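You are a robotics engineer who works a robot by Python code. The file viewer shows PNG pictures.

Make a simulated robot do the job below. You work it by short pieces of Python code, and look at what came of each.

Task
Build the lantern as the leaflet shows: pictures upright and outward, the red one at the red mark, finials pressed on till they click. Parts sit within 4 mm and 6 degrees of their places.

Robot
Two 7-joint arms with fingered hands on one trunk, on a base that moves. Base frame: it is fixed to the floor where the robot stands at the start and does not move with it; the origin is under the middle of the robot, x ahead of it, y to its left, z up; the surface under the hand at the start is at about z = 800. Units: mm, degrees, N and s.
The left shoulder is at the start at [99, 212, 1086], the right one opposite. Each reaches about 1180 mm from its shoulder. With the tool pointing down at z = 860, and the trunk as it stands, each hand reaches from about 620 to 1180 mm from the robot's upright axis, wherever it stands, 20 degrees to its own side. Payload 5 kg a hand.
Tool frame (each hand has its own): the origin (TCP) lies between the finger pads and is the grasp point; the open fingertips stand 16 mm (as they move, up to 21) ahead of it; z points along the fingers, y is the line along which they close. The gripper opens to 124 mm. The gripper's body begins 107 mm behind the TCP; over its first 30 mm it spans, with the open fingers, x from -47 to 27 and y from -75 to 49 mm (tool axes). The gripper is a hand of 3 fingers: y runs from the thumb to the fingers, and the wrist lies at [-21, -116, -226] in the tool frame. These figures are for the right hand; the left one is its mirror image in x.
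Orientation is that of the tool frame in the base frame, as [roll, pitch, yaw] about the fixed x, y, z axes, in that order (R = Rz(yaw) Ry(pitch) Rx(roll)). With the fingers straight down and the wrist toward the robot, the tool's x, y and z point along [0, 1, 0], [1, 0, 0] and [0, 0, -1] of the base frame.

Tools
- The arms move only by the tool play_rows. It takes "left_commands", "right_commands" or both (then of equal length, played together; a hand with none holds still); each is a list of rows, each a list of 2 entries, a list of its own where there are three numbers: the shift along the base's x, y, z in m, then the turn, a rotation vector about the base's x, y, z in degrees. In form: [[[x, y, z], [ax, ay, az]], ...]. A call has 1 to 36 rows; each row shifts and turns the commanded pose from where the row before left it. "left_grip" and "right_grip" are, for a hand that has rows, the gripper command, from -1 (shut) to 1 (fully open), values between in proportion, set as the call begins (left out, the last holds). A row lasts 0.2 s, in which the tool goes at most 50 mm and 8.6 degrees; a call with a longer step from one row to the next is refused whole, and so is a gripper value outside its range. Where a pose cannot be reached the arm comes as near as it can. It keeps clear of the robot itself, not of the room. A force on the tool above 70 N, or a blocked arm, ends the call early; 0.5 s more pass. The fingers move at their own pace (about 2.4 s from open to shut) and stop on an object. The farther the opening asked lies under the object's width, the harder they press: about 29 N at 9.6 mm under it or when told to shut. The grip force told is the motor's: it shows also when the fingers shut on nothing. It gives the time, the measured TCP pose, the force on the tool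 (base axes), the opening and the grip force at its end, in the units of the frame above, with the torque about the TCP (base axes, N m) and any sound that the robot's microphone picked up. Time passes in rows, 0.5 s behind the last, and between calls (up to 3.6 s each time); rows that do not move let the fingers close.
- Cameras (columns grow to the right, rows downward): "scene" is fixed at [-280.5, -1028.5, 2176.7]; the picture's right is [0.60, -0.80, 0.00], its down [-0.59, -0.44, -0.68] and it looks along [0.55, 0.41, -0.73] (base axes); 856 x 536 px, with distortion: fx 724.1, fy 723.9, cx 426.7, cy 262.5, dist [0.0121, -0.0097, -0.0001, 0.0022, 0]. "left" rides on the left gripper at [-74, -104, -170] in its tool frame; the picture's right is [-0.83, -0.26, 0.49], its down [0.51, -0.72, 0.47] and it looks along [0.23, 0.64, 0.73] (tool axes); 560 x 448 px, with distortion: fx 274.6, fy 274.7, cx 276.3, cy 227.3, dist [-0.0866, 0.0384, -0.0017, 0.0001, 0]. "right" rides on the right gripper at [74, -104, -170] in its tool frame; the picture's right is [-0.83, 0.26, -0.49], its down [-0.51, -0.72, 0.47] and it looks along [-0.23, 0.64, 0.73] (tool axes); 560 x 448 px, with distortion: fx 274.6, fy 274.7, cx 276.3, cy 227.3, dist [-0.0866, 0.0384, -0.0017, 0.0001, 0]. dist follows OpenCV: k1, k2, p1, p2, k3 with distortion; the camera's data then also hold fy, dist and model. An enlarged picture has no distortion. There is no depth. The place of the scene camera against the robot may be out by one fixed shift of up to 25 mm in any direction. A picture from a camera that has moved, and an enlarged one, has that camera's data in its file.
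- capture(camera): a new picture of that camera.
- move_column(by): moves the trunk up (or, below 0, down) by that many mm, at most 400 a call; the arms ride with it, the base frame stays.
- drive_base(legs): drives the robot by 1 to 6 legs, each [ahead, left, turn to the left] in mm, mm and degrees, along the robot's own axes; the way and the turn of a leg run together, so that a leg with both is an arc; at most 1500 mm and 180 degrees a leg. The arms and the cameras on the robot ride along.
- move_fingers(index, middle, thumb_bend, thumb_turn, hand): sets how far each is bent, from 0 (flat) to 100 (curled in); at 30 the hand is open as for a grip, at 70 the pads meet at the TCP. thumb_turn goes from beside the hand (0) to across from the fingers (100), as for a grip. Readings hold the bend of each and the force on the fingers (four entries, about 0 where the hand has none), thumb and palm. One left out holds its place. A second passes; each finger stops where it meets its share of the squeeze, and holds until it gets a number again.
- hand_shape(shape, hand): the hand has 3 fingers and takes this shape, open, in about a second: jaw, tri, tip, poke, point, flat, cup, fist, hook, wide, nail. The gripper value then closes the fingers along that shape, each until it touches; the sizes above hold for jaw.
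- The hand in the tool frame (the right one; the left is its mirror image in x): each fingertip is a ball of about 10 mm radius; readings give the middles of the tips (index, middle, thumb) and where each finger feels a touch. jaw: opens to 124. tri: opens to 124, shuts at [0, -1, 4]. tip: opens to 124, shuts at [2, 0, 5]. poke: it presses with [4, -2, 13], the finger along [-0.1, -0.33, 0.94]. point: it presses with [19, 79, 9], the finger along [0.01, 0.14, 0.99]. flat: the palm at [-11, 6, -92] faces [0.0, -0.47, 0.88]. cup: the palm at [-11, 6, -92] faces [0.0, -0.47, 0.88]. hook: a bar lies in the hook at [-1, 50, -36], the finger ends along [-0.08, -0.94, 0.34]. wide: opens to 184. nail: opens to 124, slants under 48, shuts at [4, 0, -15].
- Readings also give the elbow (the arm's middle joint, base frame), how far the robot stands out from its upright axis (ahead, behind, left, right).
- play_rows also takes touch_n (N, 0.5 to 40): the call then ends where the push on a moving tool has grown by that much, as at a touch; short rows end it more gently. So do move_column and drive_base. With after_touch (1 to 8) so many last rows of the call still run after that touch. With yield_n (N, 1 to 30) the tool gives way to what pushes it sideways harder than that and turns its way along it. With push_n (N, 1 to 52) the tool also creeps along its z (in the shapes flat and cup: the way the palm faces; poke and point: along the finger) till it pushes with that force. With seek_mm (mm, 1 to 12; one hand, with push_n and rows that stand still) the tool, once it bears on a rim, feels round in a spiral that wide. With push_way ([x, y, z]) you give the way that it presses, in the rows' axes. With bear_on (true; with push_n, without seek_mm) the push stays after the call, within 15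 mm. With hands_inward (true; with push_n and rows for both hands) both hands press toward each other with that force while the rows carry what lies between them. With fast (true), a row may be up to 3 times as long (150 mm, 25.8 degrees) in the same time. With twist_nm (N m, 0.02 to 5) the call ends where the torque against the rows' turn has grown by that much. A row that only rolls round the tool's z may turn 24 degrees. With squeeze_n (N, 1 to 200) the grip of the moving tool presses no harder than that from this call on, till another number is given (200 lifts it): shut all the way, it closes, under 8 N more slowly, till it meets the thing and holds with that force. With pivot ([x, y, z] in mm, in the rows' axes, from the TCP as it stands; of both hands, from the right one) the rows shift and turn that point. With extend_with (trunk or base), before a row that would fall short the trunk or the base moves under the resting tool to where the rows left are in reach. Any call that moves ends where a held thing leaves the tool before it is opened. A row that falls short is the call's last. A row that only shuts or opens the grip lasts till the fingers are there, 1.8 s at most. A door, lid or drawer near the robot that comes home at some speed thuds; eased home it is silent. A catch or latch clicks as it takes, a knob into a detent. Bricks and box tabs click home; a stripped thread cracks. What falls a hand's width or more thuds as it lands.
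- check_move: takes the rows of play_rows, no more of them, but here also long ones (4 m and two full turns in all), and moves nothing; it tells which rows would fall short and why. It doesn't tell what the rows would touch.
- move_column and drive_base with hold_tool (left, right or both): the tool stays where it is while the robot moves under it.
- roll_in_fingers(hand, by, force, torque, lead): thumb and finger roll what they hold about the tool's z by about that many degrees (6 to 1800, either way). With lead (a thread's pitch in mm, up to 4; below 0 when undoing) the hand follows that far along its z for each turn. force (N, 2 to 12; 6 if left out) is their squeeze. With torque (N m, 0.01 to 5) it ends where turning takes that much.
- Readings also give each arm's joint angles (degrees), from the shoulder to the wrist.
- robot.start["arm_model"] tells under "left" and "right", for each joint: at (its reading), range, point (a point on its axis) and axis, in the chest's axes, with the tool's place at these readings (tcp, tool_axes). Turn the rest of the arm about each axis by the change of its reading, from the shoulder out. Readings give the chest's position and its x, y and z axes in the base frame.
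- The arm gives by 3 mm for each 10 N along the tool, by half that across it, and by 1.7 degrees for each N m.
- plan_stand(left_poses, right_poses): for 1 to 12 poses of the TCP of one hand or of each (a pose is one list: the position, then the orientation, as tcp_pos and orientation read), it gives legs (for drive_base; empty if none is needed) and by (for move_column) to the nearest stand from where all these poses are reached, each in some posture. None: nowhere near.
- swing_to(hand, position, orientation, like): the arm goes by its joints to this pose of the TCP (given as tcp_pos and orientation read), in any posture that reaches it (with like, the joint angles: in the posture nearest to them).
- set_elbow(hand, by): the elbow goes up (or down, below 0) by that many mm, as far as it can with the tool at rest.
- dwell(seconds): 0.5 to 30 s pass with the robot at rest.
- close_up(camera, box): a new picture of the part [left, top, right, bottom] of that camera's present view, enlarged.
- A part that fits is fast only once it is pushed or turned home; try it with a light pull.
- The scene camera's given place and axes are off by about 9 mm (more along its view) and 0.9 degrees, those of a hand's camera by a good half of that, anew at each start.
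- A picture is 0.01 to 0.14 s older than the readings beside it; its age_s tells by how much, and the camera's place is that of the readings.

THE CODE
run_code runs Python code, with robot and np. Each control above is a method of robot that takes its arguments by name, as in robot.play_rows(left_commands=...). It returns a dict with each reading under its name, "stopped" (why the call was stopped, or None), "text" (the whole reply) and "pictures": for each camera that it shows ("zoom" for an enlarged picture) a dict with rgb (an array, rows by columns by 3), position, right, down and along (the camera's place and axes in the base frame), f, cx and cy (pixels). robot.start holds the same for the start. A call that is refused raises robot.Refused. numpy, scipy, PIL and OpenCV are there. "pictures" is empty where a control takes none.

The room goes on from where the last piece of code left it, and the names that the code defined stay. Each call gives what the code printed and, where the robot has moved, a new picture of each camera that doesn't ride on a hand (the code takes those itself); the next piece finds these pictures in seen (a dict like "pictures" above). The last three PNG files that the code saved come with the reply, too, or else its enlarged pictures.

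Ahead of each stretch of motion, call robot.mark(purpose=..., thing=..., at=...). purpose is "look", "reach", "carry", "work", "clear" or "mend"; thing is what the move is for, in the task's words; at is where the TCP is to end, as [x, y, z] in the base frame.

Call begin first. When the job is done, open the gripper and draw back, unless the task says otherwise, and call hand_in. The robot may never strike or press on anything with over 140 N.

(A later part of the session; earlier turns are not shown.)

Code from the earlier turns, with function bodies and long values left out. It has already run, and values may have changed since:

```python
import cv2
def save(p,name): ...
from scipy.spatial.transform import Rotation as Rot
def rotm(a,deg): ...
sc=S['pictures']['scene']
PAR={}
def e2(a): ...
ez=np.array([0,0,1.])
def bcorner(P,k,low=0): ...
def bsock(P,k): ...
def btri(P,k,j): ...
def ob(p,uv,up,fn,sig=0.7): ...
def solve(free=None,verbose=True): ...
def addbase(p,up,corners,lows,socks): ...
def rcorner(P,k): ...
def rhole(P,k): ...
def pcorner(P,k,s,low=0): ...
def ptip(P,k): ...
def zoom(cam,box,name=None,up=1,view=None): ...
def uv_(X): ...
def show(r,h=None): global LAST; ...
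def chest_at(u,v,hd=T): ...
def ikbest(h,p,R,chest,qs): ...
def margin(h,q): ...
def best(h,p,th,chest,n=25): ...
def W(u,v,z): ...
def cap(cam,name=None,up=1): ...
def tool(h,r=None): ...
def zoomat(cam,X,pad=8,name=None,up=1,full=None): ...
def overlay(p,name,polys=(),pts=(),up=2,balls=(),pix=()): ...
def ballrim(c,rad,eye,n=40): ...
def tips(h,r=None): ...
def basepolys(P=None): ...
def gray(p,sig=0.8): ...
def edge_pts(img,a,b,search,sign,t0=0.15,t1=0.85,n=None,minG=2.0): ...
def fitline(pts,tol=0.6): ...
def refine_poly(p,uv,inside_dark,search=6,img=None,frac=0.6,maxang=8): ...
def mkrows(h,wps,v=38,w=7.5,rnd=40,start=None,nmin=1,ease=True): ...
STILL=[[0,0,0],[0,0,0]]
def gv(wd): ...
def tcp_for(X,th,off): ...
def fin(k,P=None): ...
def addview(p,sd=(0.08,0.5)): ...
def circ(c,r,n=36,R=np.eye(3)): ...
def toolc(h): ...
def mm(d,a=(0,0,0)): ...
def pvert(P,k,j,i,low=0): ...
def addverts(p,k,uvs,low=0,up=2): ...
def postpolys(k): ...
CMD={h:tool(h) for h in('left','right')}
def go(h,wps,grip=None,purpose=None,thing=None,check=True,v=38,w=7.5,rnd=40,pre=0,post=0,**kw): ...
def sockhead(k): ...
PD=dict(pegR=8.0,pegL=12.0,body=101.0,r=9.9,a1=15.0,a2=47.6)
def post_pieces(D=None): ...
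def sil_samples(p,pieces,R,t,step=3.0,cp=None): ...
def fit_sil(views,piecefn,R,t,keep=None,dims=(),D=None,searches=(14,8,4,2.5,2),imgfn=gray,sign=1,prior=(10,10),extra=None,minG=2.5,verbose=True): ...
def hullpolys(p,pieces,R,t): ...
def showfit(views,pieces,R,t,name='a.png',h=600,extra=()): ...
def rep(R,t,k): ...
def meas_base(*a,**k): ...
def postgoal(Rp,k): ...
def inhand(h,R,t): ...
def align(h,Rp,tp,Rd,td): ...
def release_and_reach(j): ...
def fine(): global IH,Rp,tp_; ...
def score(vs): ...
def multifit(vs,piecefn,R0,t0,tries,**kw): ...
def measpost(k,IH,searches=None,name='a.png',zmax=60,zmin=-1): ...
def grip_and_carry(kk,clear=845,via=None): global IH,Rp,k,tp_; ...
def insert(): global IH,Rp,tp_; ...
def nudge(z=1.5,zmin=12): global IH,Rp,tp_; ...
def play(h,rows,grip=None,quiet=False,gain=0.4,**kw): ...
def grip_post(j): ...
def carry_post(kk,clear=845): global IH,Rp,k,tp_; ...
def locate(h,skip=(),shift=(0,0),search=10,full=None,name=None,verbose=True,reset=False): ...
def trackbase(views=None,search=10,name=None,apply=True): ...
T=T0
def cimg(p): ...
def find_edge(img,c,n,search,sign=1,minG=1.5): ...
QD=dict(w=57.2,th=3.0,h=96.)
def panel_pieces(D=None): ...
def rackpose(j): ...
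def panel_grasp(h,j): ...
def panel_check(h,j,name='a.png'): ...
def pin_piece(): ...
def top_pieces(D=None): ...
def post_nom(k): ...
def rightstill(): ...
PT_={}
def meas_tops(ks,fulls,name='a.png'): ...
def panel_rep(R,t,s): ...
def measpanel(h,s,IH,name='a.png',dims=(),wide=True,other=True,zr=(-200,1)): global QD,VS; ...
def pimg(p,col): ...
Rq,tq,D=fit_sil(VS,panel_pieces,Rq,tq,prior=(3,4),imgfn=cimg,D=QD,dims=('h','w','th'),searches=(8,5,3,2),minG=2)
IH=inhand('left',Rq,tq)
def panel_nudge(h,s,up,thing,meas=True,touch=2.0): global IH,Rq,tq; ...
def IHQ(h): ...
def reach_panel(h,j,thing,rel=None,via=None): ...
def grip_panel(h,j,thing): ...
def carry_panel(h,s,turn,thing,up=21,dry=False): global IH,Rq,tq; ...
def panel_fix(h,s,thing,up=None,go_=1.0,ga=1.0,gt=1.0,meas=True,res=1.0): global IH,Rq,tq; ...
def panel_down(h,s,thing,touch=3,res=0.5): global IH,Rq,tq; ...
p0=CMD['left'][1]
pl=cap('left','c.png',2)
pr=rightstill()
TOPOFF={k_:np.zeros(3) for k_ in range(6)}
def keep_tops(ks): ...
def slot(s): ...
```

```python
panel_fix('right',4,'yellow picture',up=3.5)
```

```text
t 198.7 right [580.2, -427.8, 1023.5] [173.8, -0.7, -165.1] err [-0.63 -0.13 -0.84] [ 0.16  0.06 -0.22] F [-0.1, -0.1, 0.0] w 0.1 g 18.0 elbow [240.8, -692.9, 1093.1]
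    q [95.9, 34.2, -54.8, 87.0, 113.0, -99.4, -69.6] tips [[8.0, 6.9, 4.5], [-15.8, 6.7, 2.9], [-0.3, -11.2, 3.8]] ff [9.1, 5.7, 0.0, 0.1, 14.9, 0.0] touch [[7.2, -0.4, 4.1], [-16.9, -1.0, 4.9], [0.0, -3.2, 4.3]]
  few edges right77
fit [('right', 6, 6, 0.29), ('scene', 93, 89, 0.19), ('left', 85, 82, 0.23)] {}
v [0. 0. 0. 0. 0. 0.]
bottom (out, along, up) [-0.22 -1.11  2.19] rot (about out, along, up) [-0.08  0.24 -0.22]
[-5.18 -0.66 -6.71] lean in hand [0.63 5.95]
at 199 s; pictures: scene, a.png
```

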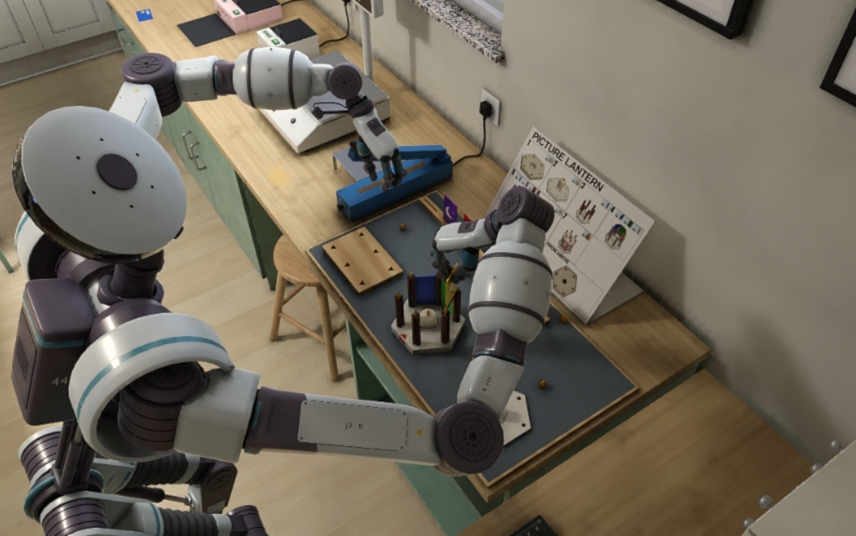

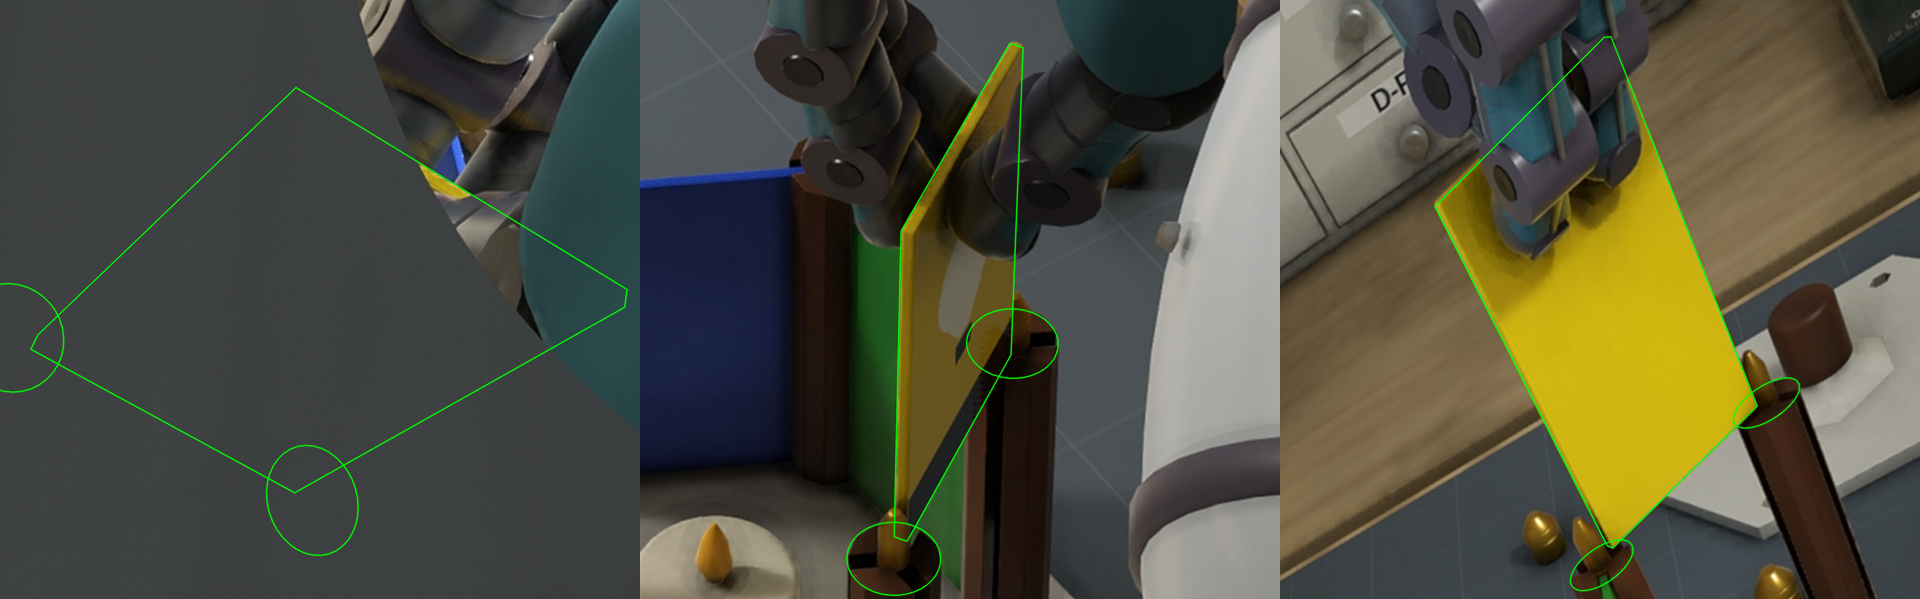

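```python
ok=panel_down('right',4,'yellow picture')
```

```text
t 204.2 right [580.2, -428.1, 920.7] [173.8, -0.6, -164.7] err [-1.12 -0.68  2.89] [ 0.12 -0.06  0.05] F [0.5, -1.0, 1.3] w 0.1 g 18.3 elbow [224.4, -687.4, 1050.9]
    q [89.5, 34.3, -57.6, 85.3, 108.4, -95.2, -76.7] tips [[8.0, 6.9, 4.5], [-15.8, 6.7, 2.9], [-0.3, -11.2, 3.8]] ff [9.4, 6.1, 0.0, 0.0, 15.5, 0.1] touch [[7.6, 0.6, 3.5], [-16.5, -1.2, 3.8], [-0.5, -2.7, 3.9]]
    STOP stopped in row 24 (right hand): the force on the tool changed by as much as was asked; the commanded pose now lies on the row's line, as far along as the tool got {}
went down 102.79999999999995 of 103.19002369825114
base moved by [0.26 0.08 0.02] now [ 573.73 -371.47  -17.37] 155 149 0.31
at 204 s; pictures: scene, b.png
```

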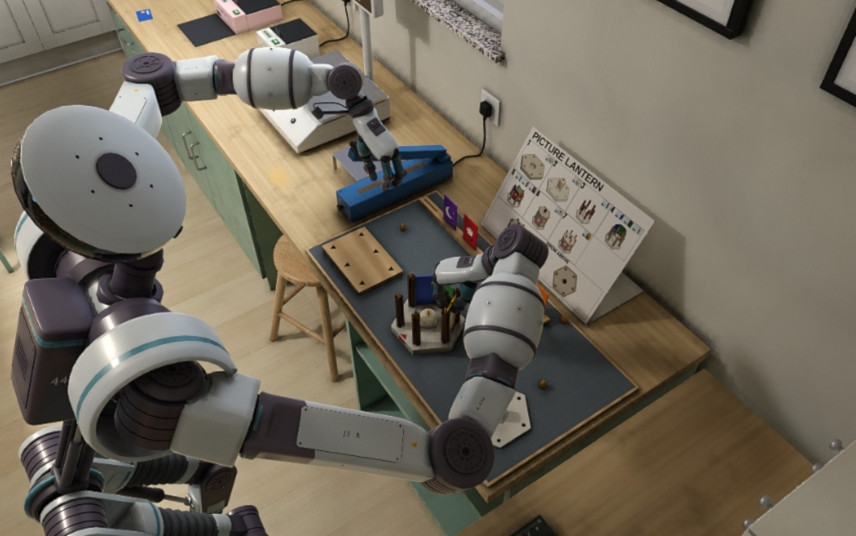

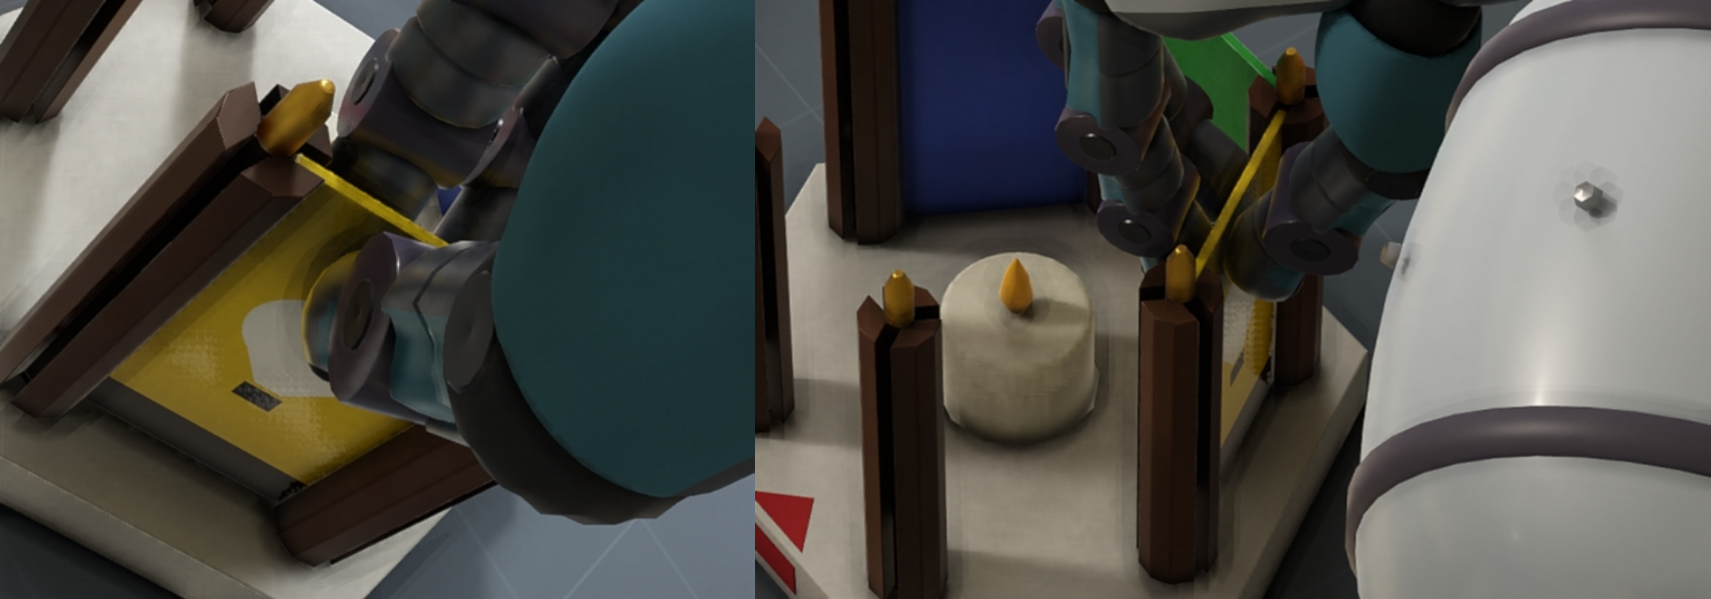

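```python
p0=CMD['right'][1]
robot.mark(purpose='clear',thing='yellow picture',at=W(790,-400,990).tolist())
play('right',[STILL],grip=gv(26),quiet=True)
go('right',[(p0+[0,0,62],None),(W(790,-400,990),T+80)],purpose='clear',thing='yellow picture',rnd=22,v=34,w=7.8)
pl=cap('left'); pr=cap('right','c.png',2); trackbase(search=6); locate('left',full=pl); locate('right',full=pr); meas_tops([1,2,3,4],[sc,pr,pl],'b.png'); keep_tops([1,2,3,4])
reach_panel('left',1,'purple picture')
```

```text
t 208.3 right [609.6, -643.3, 991.8] [-179.9, 0.2, 150.5] err [-0.61 -1.62  1.8 ] [-0.19 -0.12  0.09] F [-0.8, -0.2, -0.2] w 24.2 g 0.0 elbow [140.5, -752.4, 1112.1]
    q [93.2, 48.3, -51.9, 81.0, 100.5, -83.8, -53.5] tips [[9.4, 23.2, 5.5], [-14.8, 22.3, 4.9], [-0.5, -23.7, 3.9]] ff [0.0, 0.0, 0.1, 0.0, 0.0, 0.0] touch None
base moved by [-0.16 -0.07  0.01] now [ 573.56 -371.54  -17.35] 167 163 0.31
  located left80 189 184 [-0.05 -0.02  0.02 -0.07 -0.27  0.58] rms 0.33
  located right80 159 129 [-0.11 -0.06 -0.08  0.35 -0.79 -0.01] rms 0.2
1 top off [-0.08 -0.43  0.33] yaw -0.4 [100, 49, 79]
2 top off [-0.12 -0.72  0.56] yaw -0.7 [143, 52, 60]
3 top off [-0.08 -0.11  0.01] yaw -1.0 [93, 99, 48]
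4 top off [-0.31 -0.44  0.62] yaw -0.6 [110, 96, 32]
t 211.4 left [881.8, -223.5, 903.0] [175.0, 0.0, 70.6] err [ 1.19 -2.27  0.89] [-0.17 -0.34  0.15] F [0.0, -0.8, -0.9] w 28.2 g 0.0 elbow [560.0, 216.7, 1239.4]
    q [120.7, 42.1, -108.2, 89.5, 52.5, -50.0, 67.3] tips [[-9.0, 23.1, 5.1], [16.1, 22.2, 4.6], [-0.6, -24.1, 3.4]] ff [0.0, 0.0, 0.0, 0.0, 0.0, 0.0] touch None
panel top in tool [ 6.34 -3.39 -5.69]
at 211 s; pictures: scene, c.png, b.png, a.png
```

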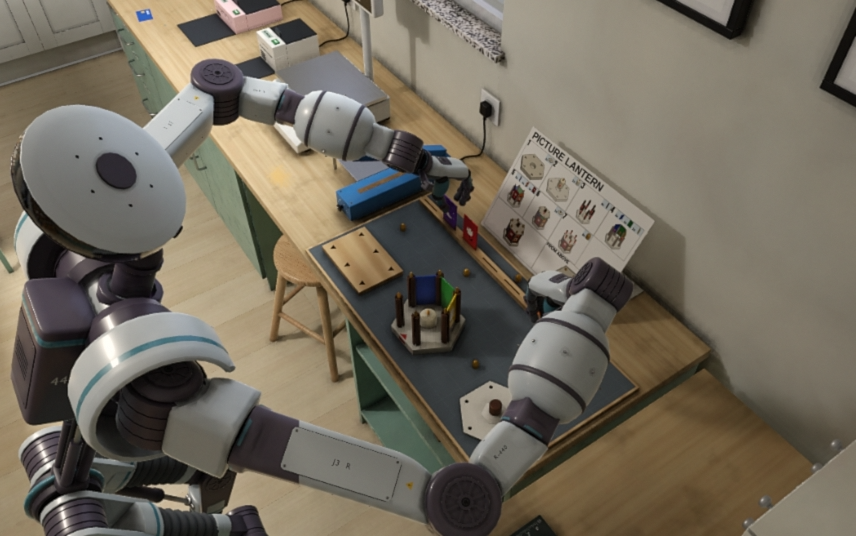

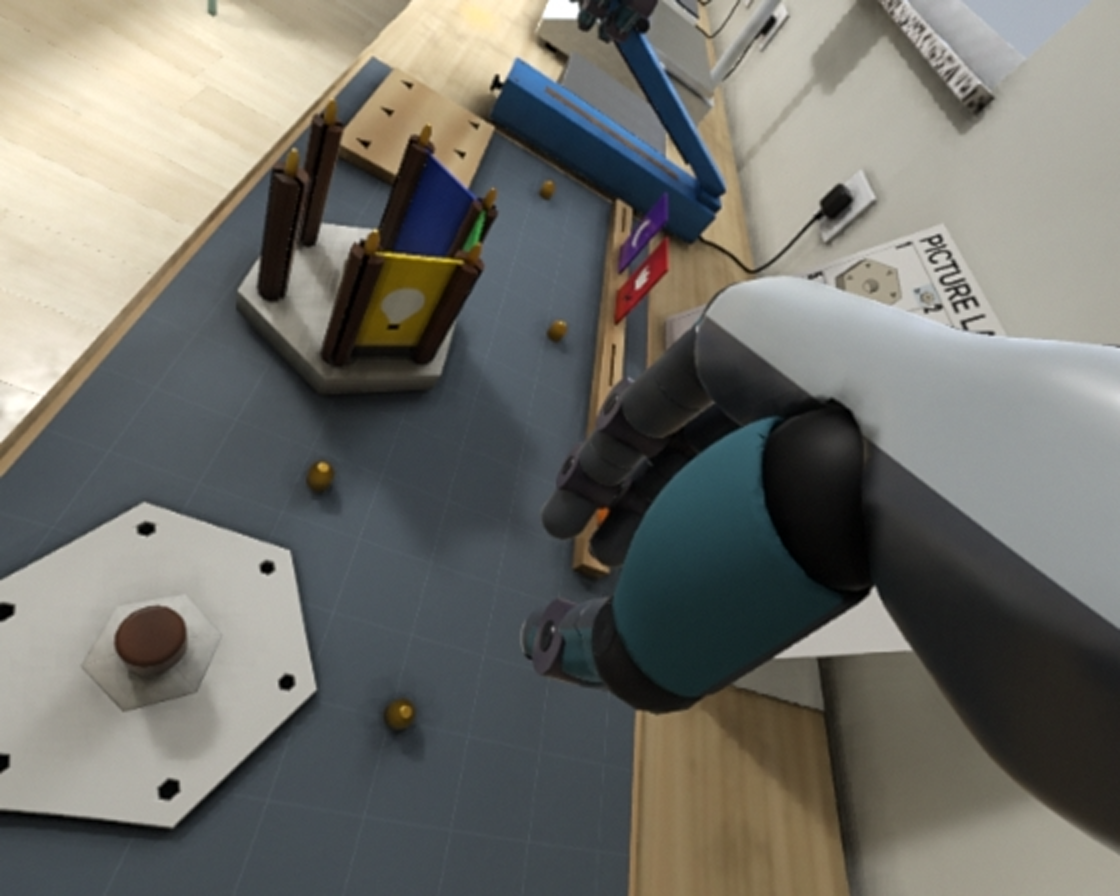

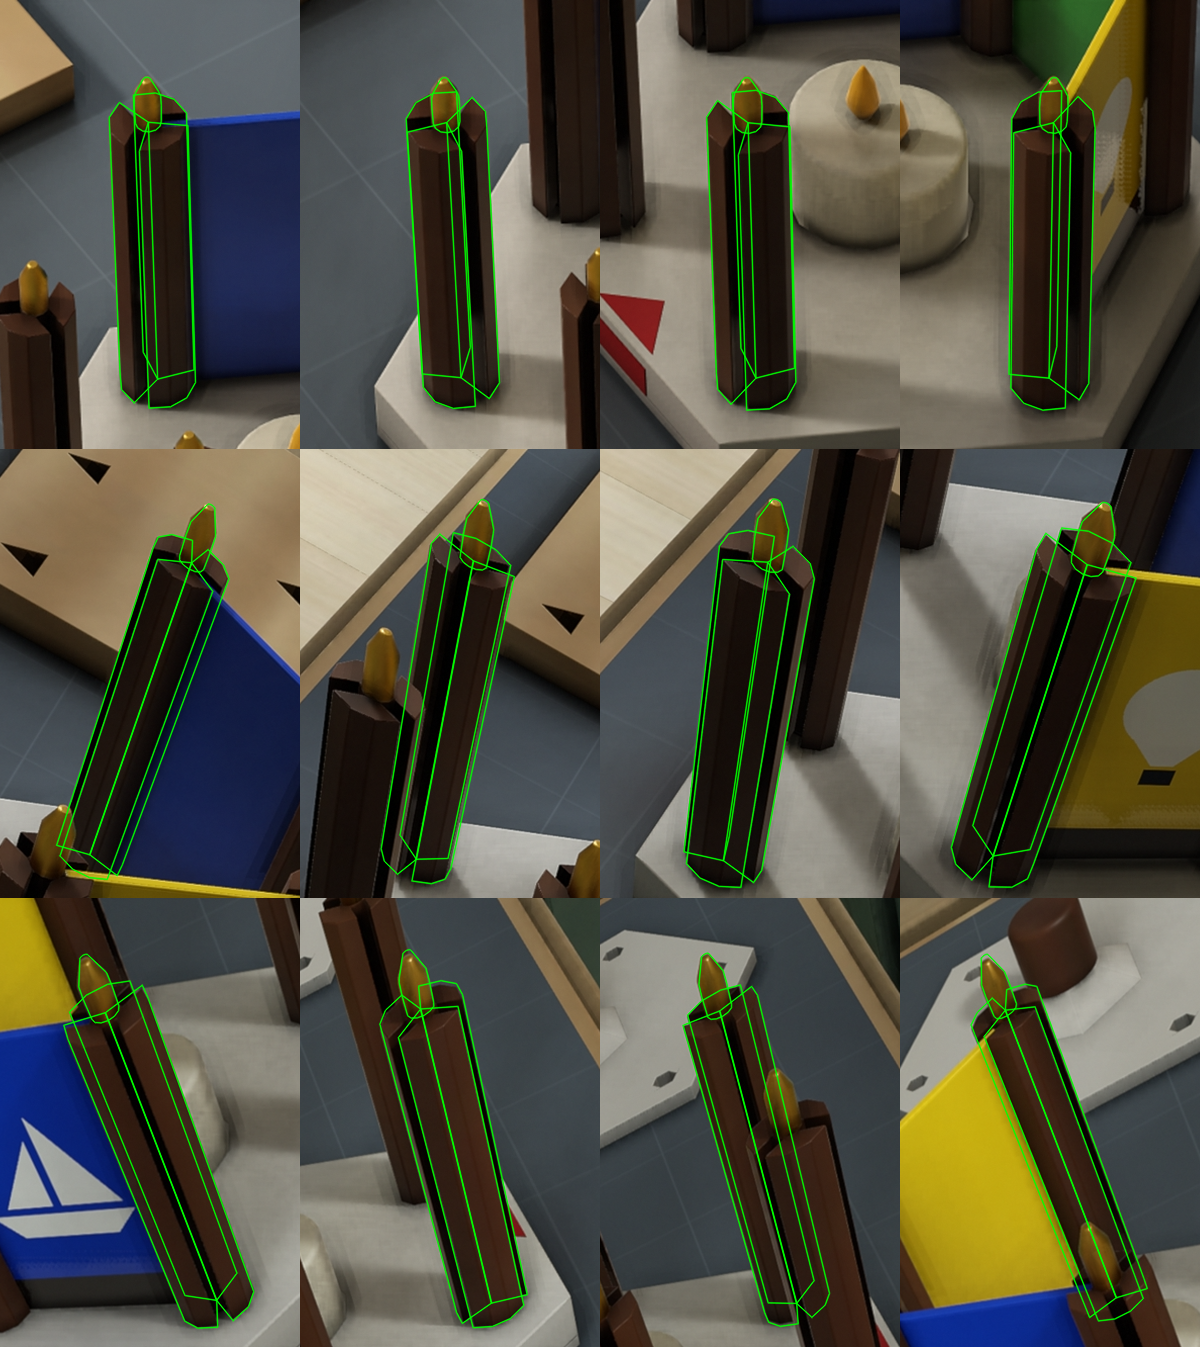

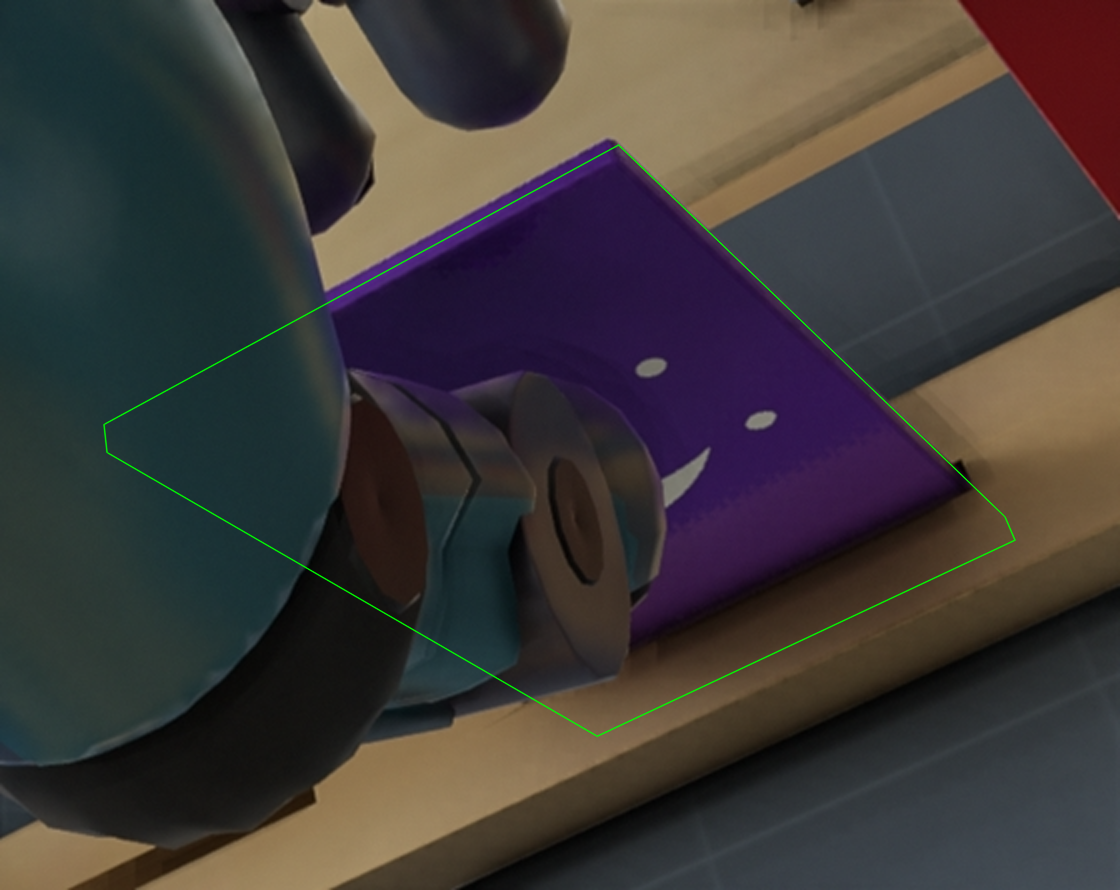

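```python
COL=globals().get('COL')
grip_panel('left',1,'purple picture'); carry_panel('left',1,-58,'purple picture')
```

```text
t 213.1 left [879.6, -221.8, 900.9] [175.0, 0.0, 70.6] err [-0.57 -1.46 -0.87] [-0.1  -0.2   0.09] F [-0.04, -0.15, 0.25] w 0.2 g 17.8 elbow [559.0, 218.1, 1238.7]
    q [120.6, 42.4, -108.2, 89.7, 52.4, -50.0, 67.2] tips [[-7.9, 6.1, 4.7], [16.5, 5.8, 4.7], [0.9, -13.0, 3.3]] ff [7.0, 4.1, 0.1, 0.1, 11.4, 0.0] touch [[-8.5, -1.4, 3.9], [15.9, -1.7, 4.2], [-0.1, -4.8, 3.5]]
panel top in tool [ 5.47 -0.58 -7.56]
14 every row is in reach
left fingertips at the last pose, as now bent (base frame): [[550.0, -327.0, 914.0], [573.0, -322.0, 914.0], [554.0, -307.0, 914.0]]
t 216.5 left [555.8, -318.1, 1044.0] [174.1, 0.4, 12.8] err [-1.16  1.44  1.36] [ 0.01  0.41 -0.08] F [0.3, 0.6, -0.4] w 0.2 g 18.0 elbow [539.3, 259.1, 1310.5]
    q [131.9, 47.4, -103.4, 122.3, 80.2, -41.9, 24.6] tips [[-9.4, 4.5, 4.8], [15.1, 5.5, 4.8], [-1.2, -12.6, 2.3]] ff [10.0, 6.5, 0.1, 0.0, 16.5, 0.0] touch [[-8.3, -2.3, 3.2], [15.0, -2.2, 4.0], [0.4, -4.9, 4.1]]
fit [('left', 91, 89, 0.37), ('scene', 82, 77, 0.39), ('right', 70, 70, 0.14)] {}
v [-0.04  0.08  0.01 -0.51 -0.04  0.35]
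bottom (out, along, up) [ 2.74  0.64 22.2 ] rot (about out, along, up) [0.88 0.05 0.64]
[ 6.96 -2.7  -6.11] lean in hand [0.4  5.86]
at 216 s; pictures: scene, a.png
```

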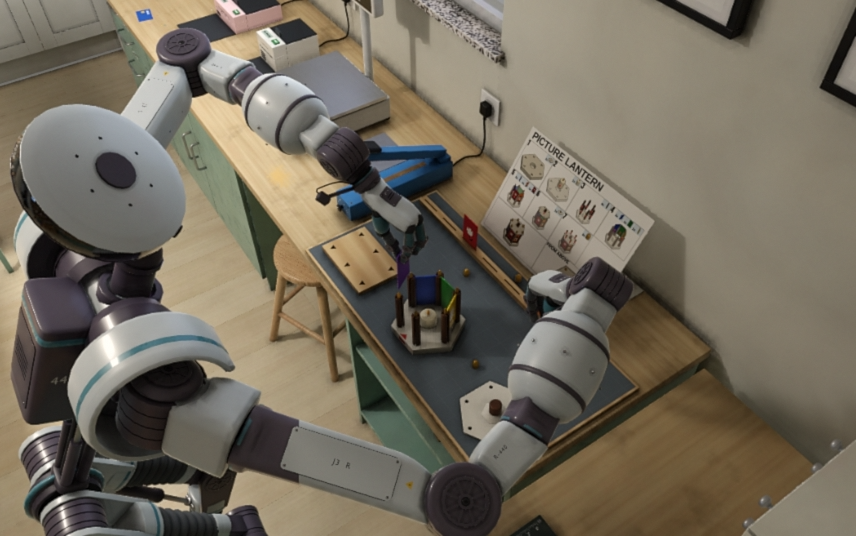

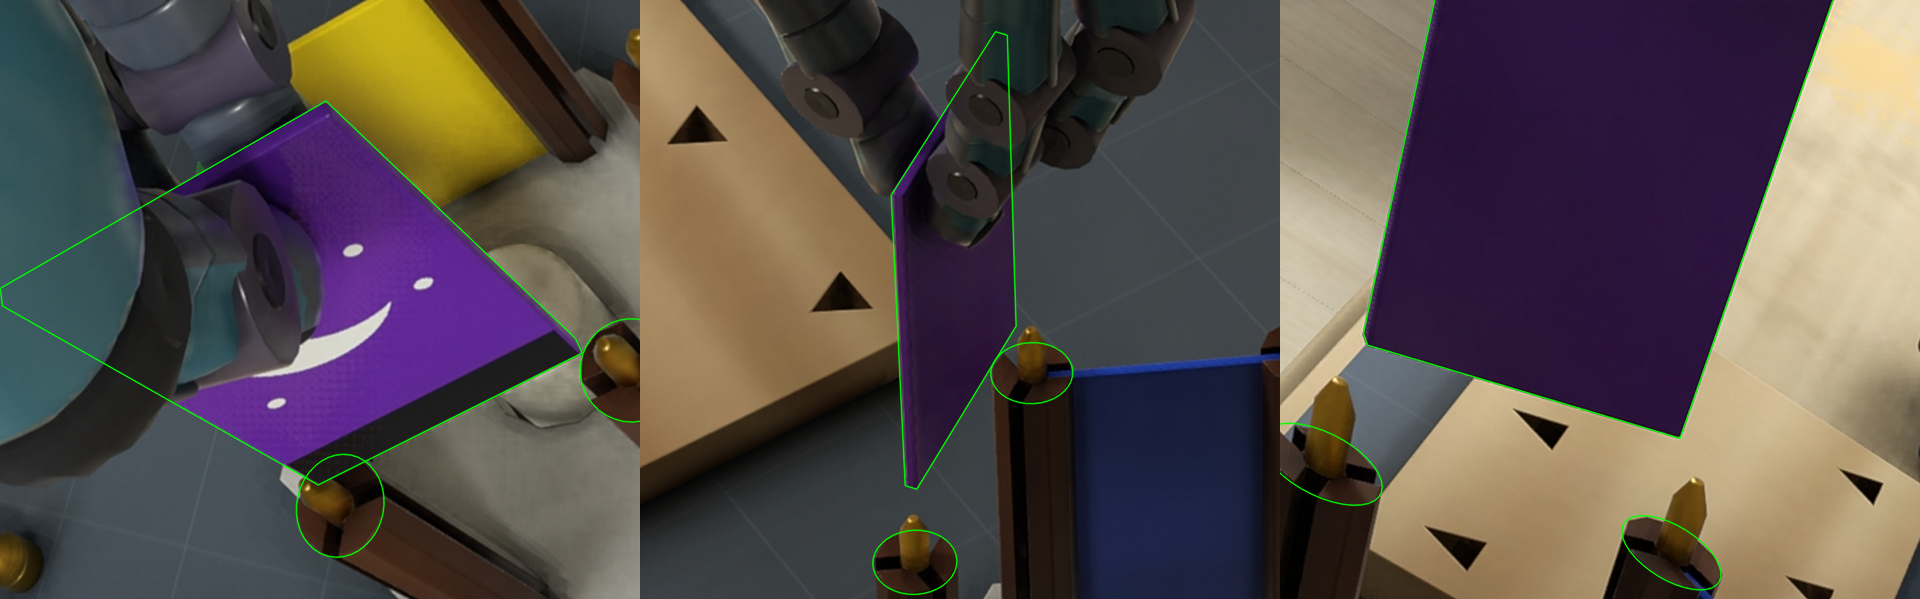

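```python
panel_fix('left',1,'purple picture',up=3.5)
```

```text
t 218.1 left [557.2, -320.3, 1025.3] [174.1, -1.0, 12.2] err [1.6  0.66 0.1 ] [ 0.07 -0.27 -0.01] F [0.3, -0.5, -0.5] w 0.2 g 18.3 elbow [540.8, 257.9, 1298.7]
    q [130.3, 46.9, -103.9, 122.5, 76.7, -41.4, 25.3] tips [[-9.4, 4.5, 4.8], [15.1, 5.5, 4.8], [-1.2, -12.6, 2.3]] ff [10.2, 6.7, 0.1, 0.0, 16.8, 0.1] touch [[-8.2, -1.8, 3.7], [15.4, -2.0, 4.0], [0.2, -5.2, 3.4]]
fit [('left', 87, 82, 0.37), ('scene', 80, 57, 0.44), ('right', 74, 74, 0.18)] {}
v [ 0.06  0.06  0.01 -0.41  0.44  0.14]
bottom (out, along, up) [ 0.78 -0.2   3.89] rot (about out, along, up) [-0.32 -0.48 -0.02]
[ 4.68 -1.58 -6.61] lean in hand [0.64 6.31]
at 218 s; pictures: scene, a.png
```

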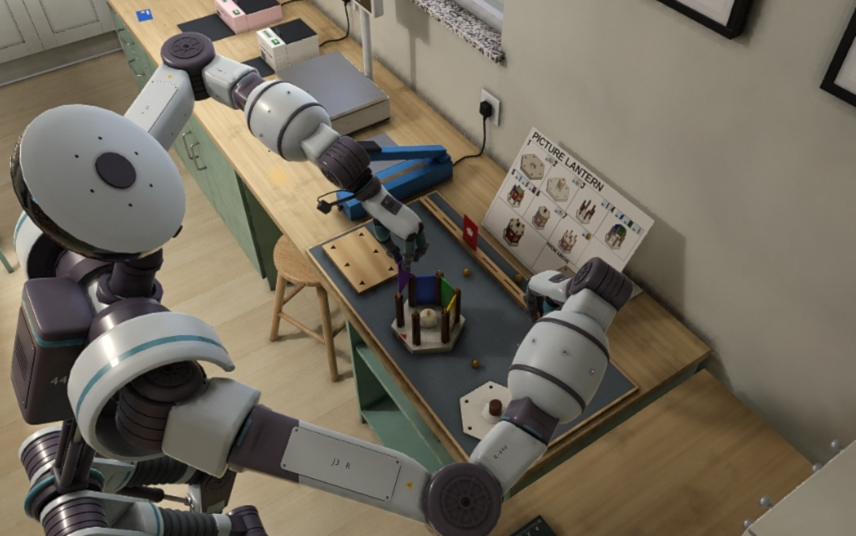

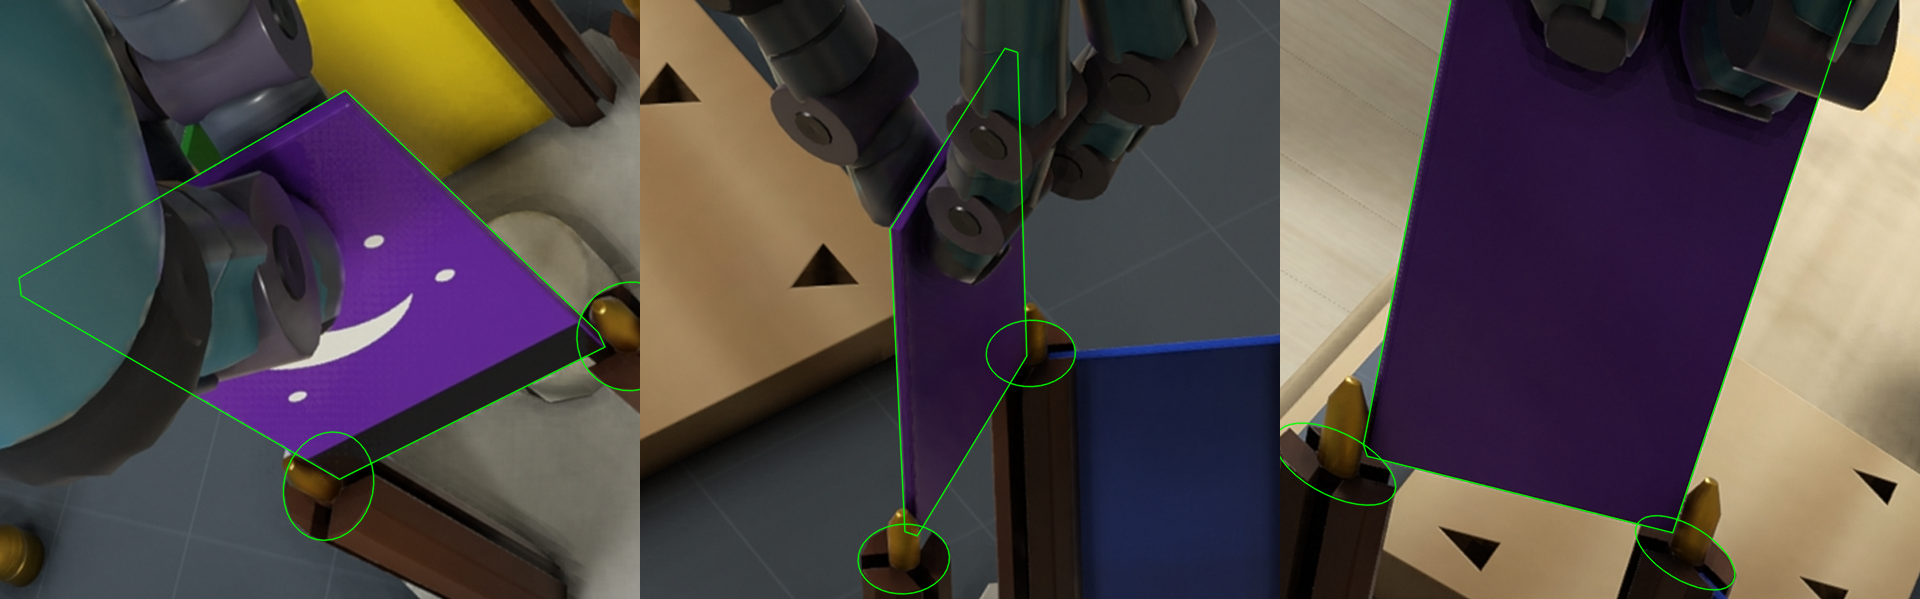

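```python
ok=panel_down('left',1,'purple picture'); print(ok)
```

```text
t 223.9 left [556.1, -321.2, 920.5] [174.1, -1.0, 12.1] err [-0.91 -0.74  3.15] [ 0.04 -0.16 -0.13] F [0.8, 0.2, -0.1] w 0.2 g 17.8 elbow [554.1, 247.4, 1243.0]
    q [121.8, 45.9, -107.2, 121.2, 63.2, -37.0, 30.1] tips [[-6.6, 4.8, 3.7], [15.1, 5.5, 4.8], [-0.5, -13.0, 2.6]] ff [9.8, 6.3, 0.0, 0.0, 16.2, 0.1] touch [[-8.9, -1.7, 4.1], [14.9, -2.6, 4.2], [0.3, -5.5, 4.1]]
    STOP stopped in row 25 (left hand): the force on the tool changed by as much as was asked; the commanded pose now lies on the row's line, as far along as the tool got {}
went down 104.79999999999995 of 104.8948947016878
base moved by [-0.03 -0.04  0.02] now [ 573.54 -371.58  -17.33] 160 155 0.32
True
at 224 s; pictures: scene, b.png
```

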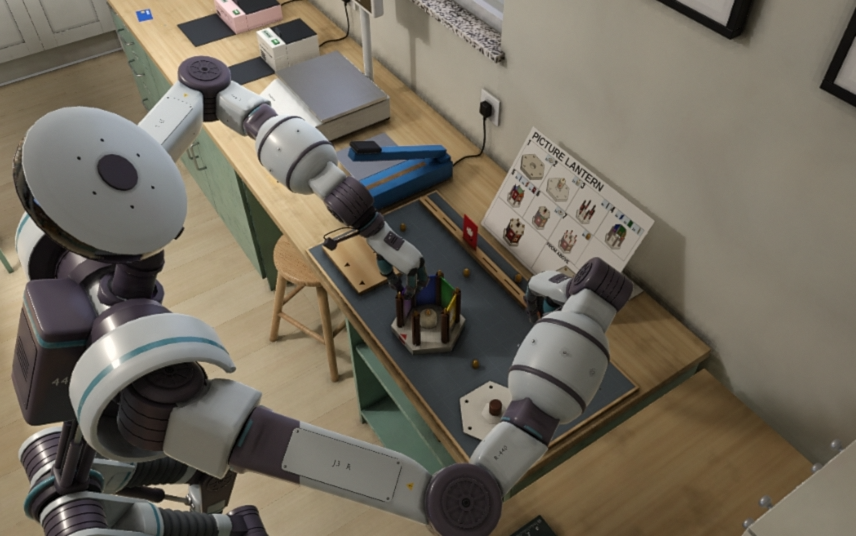

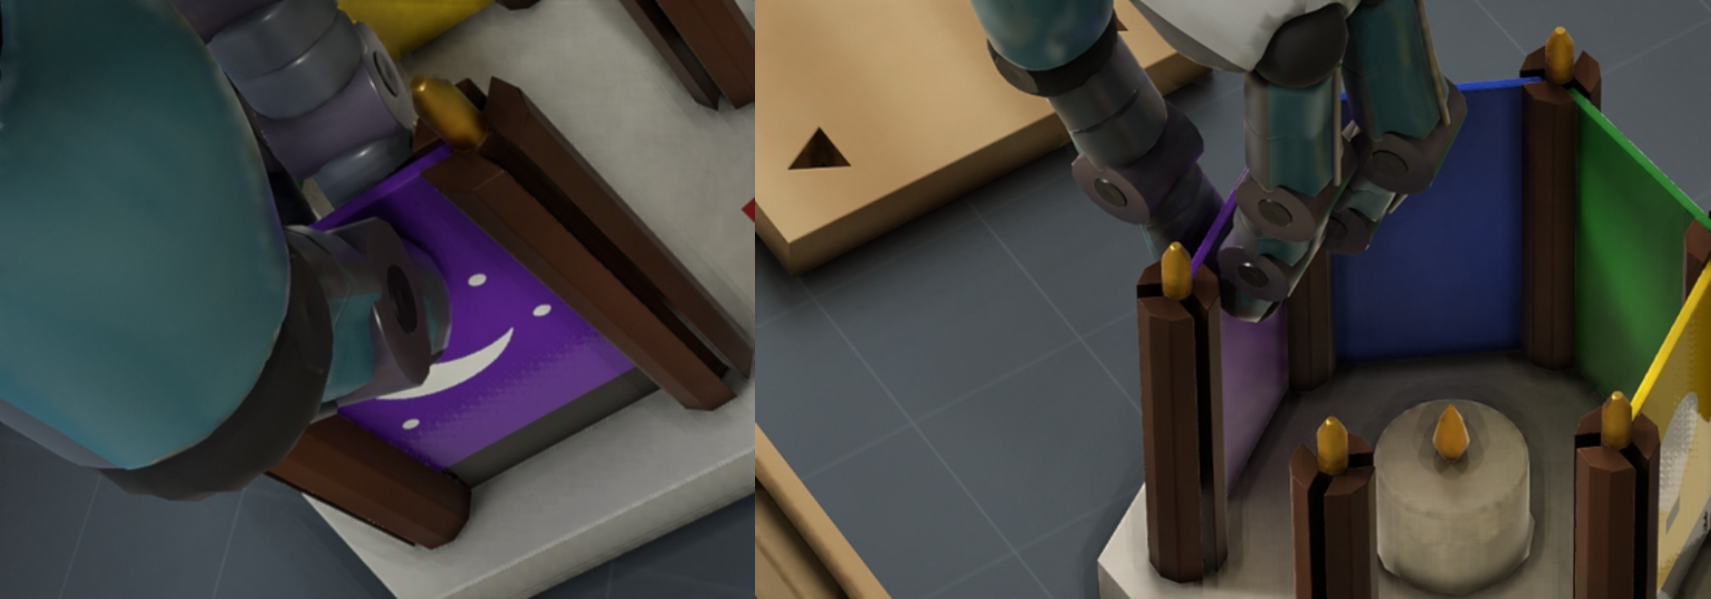

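```python
p0=CMD['left'][1]
robot.mark(purpose='clear',thing='purple picture',at=W(740,170,1000).tolist())
play('left',[STILL],grip=gv(26),quiet=True)
go('left',[(p0+[0,0,66],None),(W(740,170,1000),T-75)],purpose='clear',thing='purple picture',rnd=22,v=36)
reach_panel('right',5,'orange picture')
```

```text
t 228.2 left [753.4, -88.2, 999.1] [179.8, 0.0, -4.6] err [-0.77 -0.31 -0.9 ] [-0.2   0.02 -0.01] F [0.2, -0.6, 0.2] w 27.2 g 0.0 elbow [488.0, 356.5, 1247.4]
    q [122.0, 60.9, -96.9, 94.0, 119.3, -60.2, -49.7] tips [[-9.1, 23.3, 5.2], [16.6, 22.9, 4.7], [0.7, -24.0, 3.3]] ff [0.0, 0.0, 0.1, 0.0, 0.0, 0.0] touch None
t 231.5 right [763.9, -550.0, 902.9] [175.8, -0.1, 70.9] err [0.37 1.24 0.97] [-0.06 -0.15  0.4 ] F [-0.2, 0.5, -0.2] w 24.2 g 0.0 elbow [220.8, -683.6, 1060.7]
    q [90.6, 34.9, -62.7, 88.1, 37.9, -70.3, 47.8] tips [[9.4, 23.2, 5.5], [-14.8, 22.3, 4.9], [-0.5, -23.7, 3.9]] ff [0.1, 0.1, 0.1, 0.0, 0.1, 0.0] touch None
panel top in tool [-5.88 -1.53 -5.43]
at 232 s; pictures: scene, a.png
```

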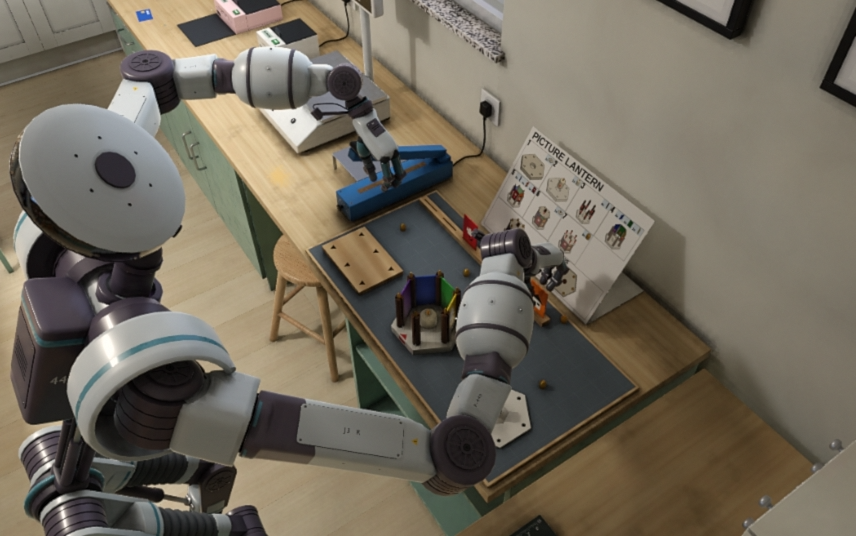

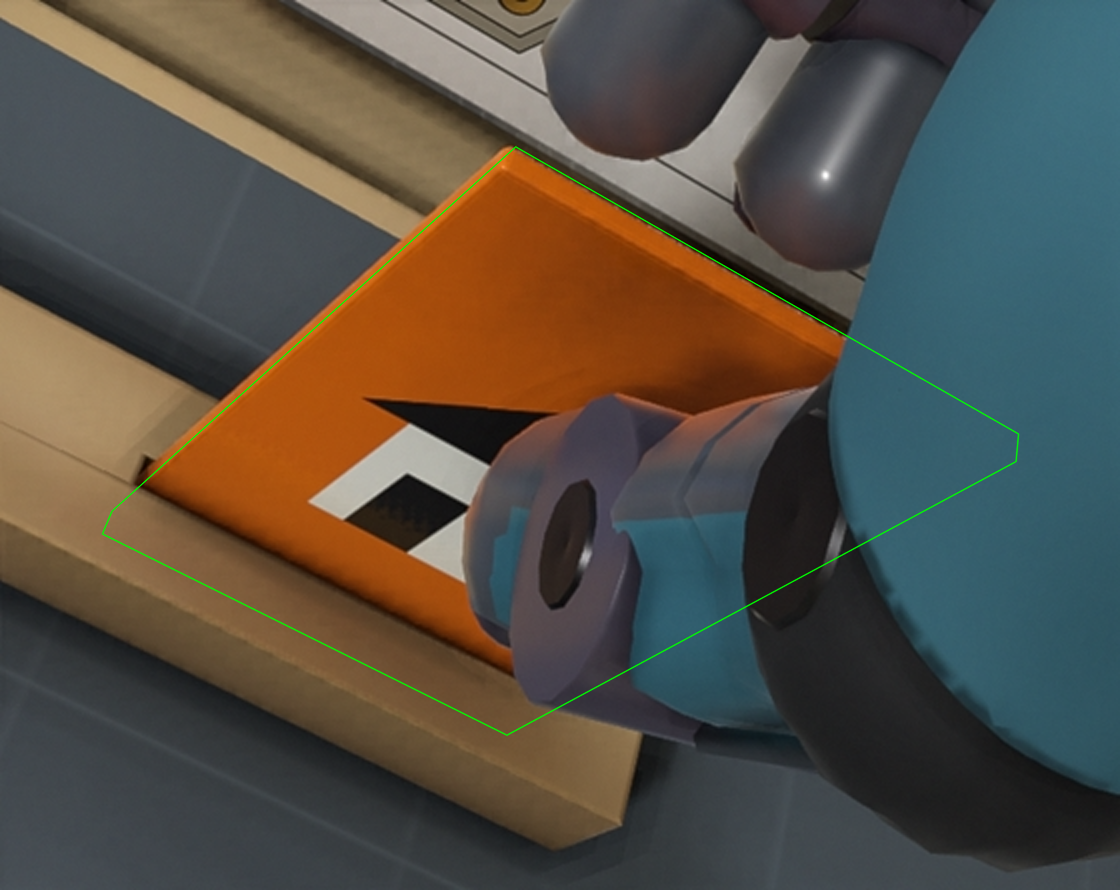

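```python
grip_panel('right',5,'orange picture'); carry_panel('right',3,62,'orange picture')
```

```text
t 233.2 right [763.8, -551.2, 900.9] [175.9, 0.0, 70.9] err [ 0.43  0.52 -0.64] [-0.1   0.04  0.24] F [0.06, 0.15, 0.3] w 0.1 g 18.0 elbow [221.0, -689.5, 1060.3]
    q [90.5, 35.0, -62.7, 88.1, 37.9, -70.2, 47.7] tips [[7.7, 7.9, 5.1], [-16.3, 8.5, 3.9], [0.5, -9.8, 3.1]] ff [9.9, 5.4, 0.0, 0.1, 15.4, 0.0] touch [[8.1, 0.9, 3.6], [-16.3, 1.0, 3.9], [-0.2, -2.7, 3.5]]
panel top in tool [-4.73 -1.69 -7.44]
13 every row is in reach
right fingertips at the last pose, as now bent (base frame): [[530.0, -396.0, 915.0], [547.0, -413.0, 917.0], [522.0, -414.0, 916.0]]
t 236.6 right [527.7, -406.0, 1044.1] [174.2, 0.0, 132.3] err [-2.16 -0.31  1.46] [-0.13  0.15 -0.03] F [0.7, -0.1, -0.8] w 0.1 g 18.4 elbow [105.9, -766.8, 1111.1]
    q [90.7, 52.5, -54.1, 120.9, 83.1, -67.1, -0.4] tips [[8.9, 8.3, 5.8], [-16.2, 7.8, 4.9], [0.5, -9.8, 3.1]] ff [10.3, 5.9, 0.0, 0.0, 16.1, 0.0] touch [[8.8, 1.4, 4.0], [-15.9, 0.8, 3.9], [0.4, -1.9, 4.5]]
fit [('right', 97, 92, 0.23), ('scene', 40, 37, 0.16), ('left', 74, 74, 0.25)] {}
v [ 0.02 -0.1  -0.    0.57  0.07  0.08]
bottom (out, along, up) [ 0.76 -1.23 22.59] rot (about out, along, up) [-0.41 -0.91 -0.02]
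[-4.81  0.35 -5.98] lean in hand [-0.45  6.78]
at 237 s; pictures: scene, a.png
```

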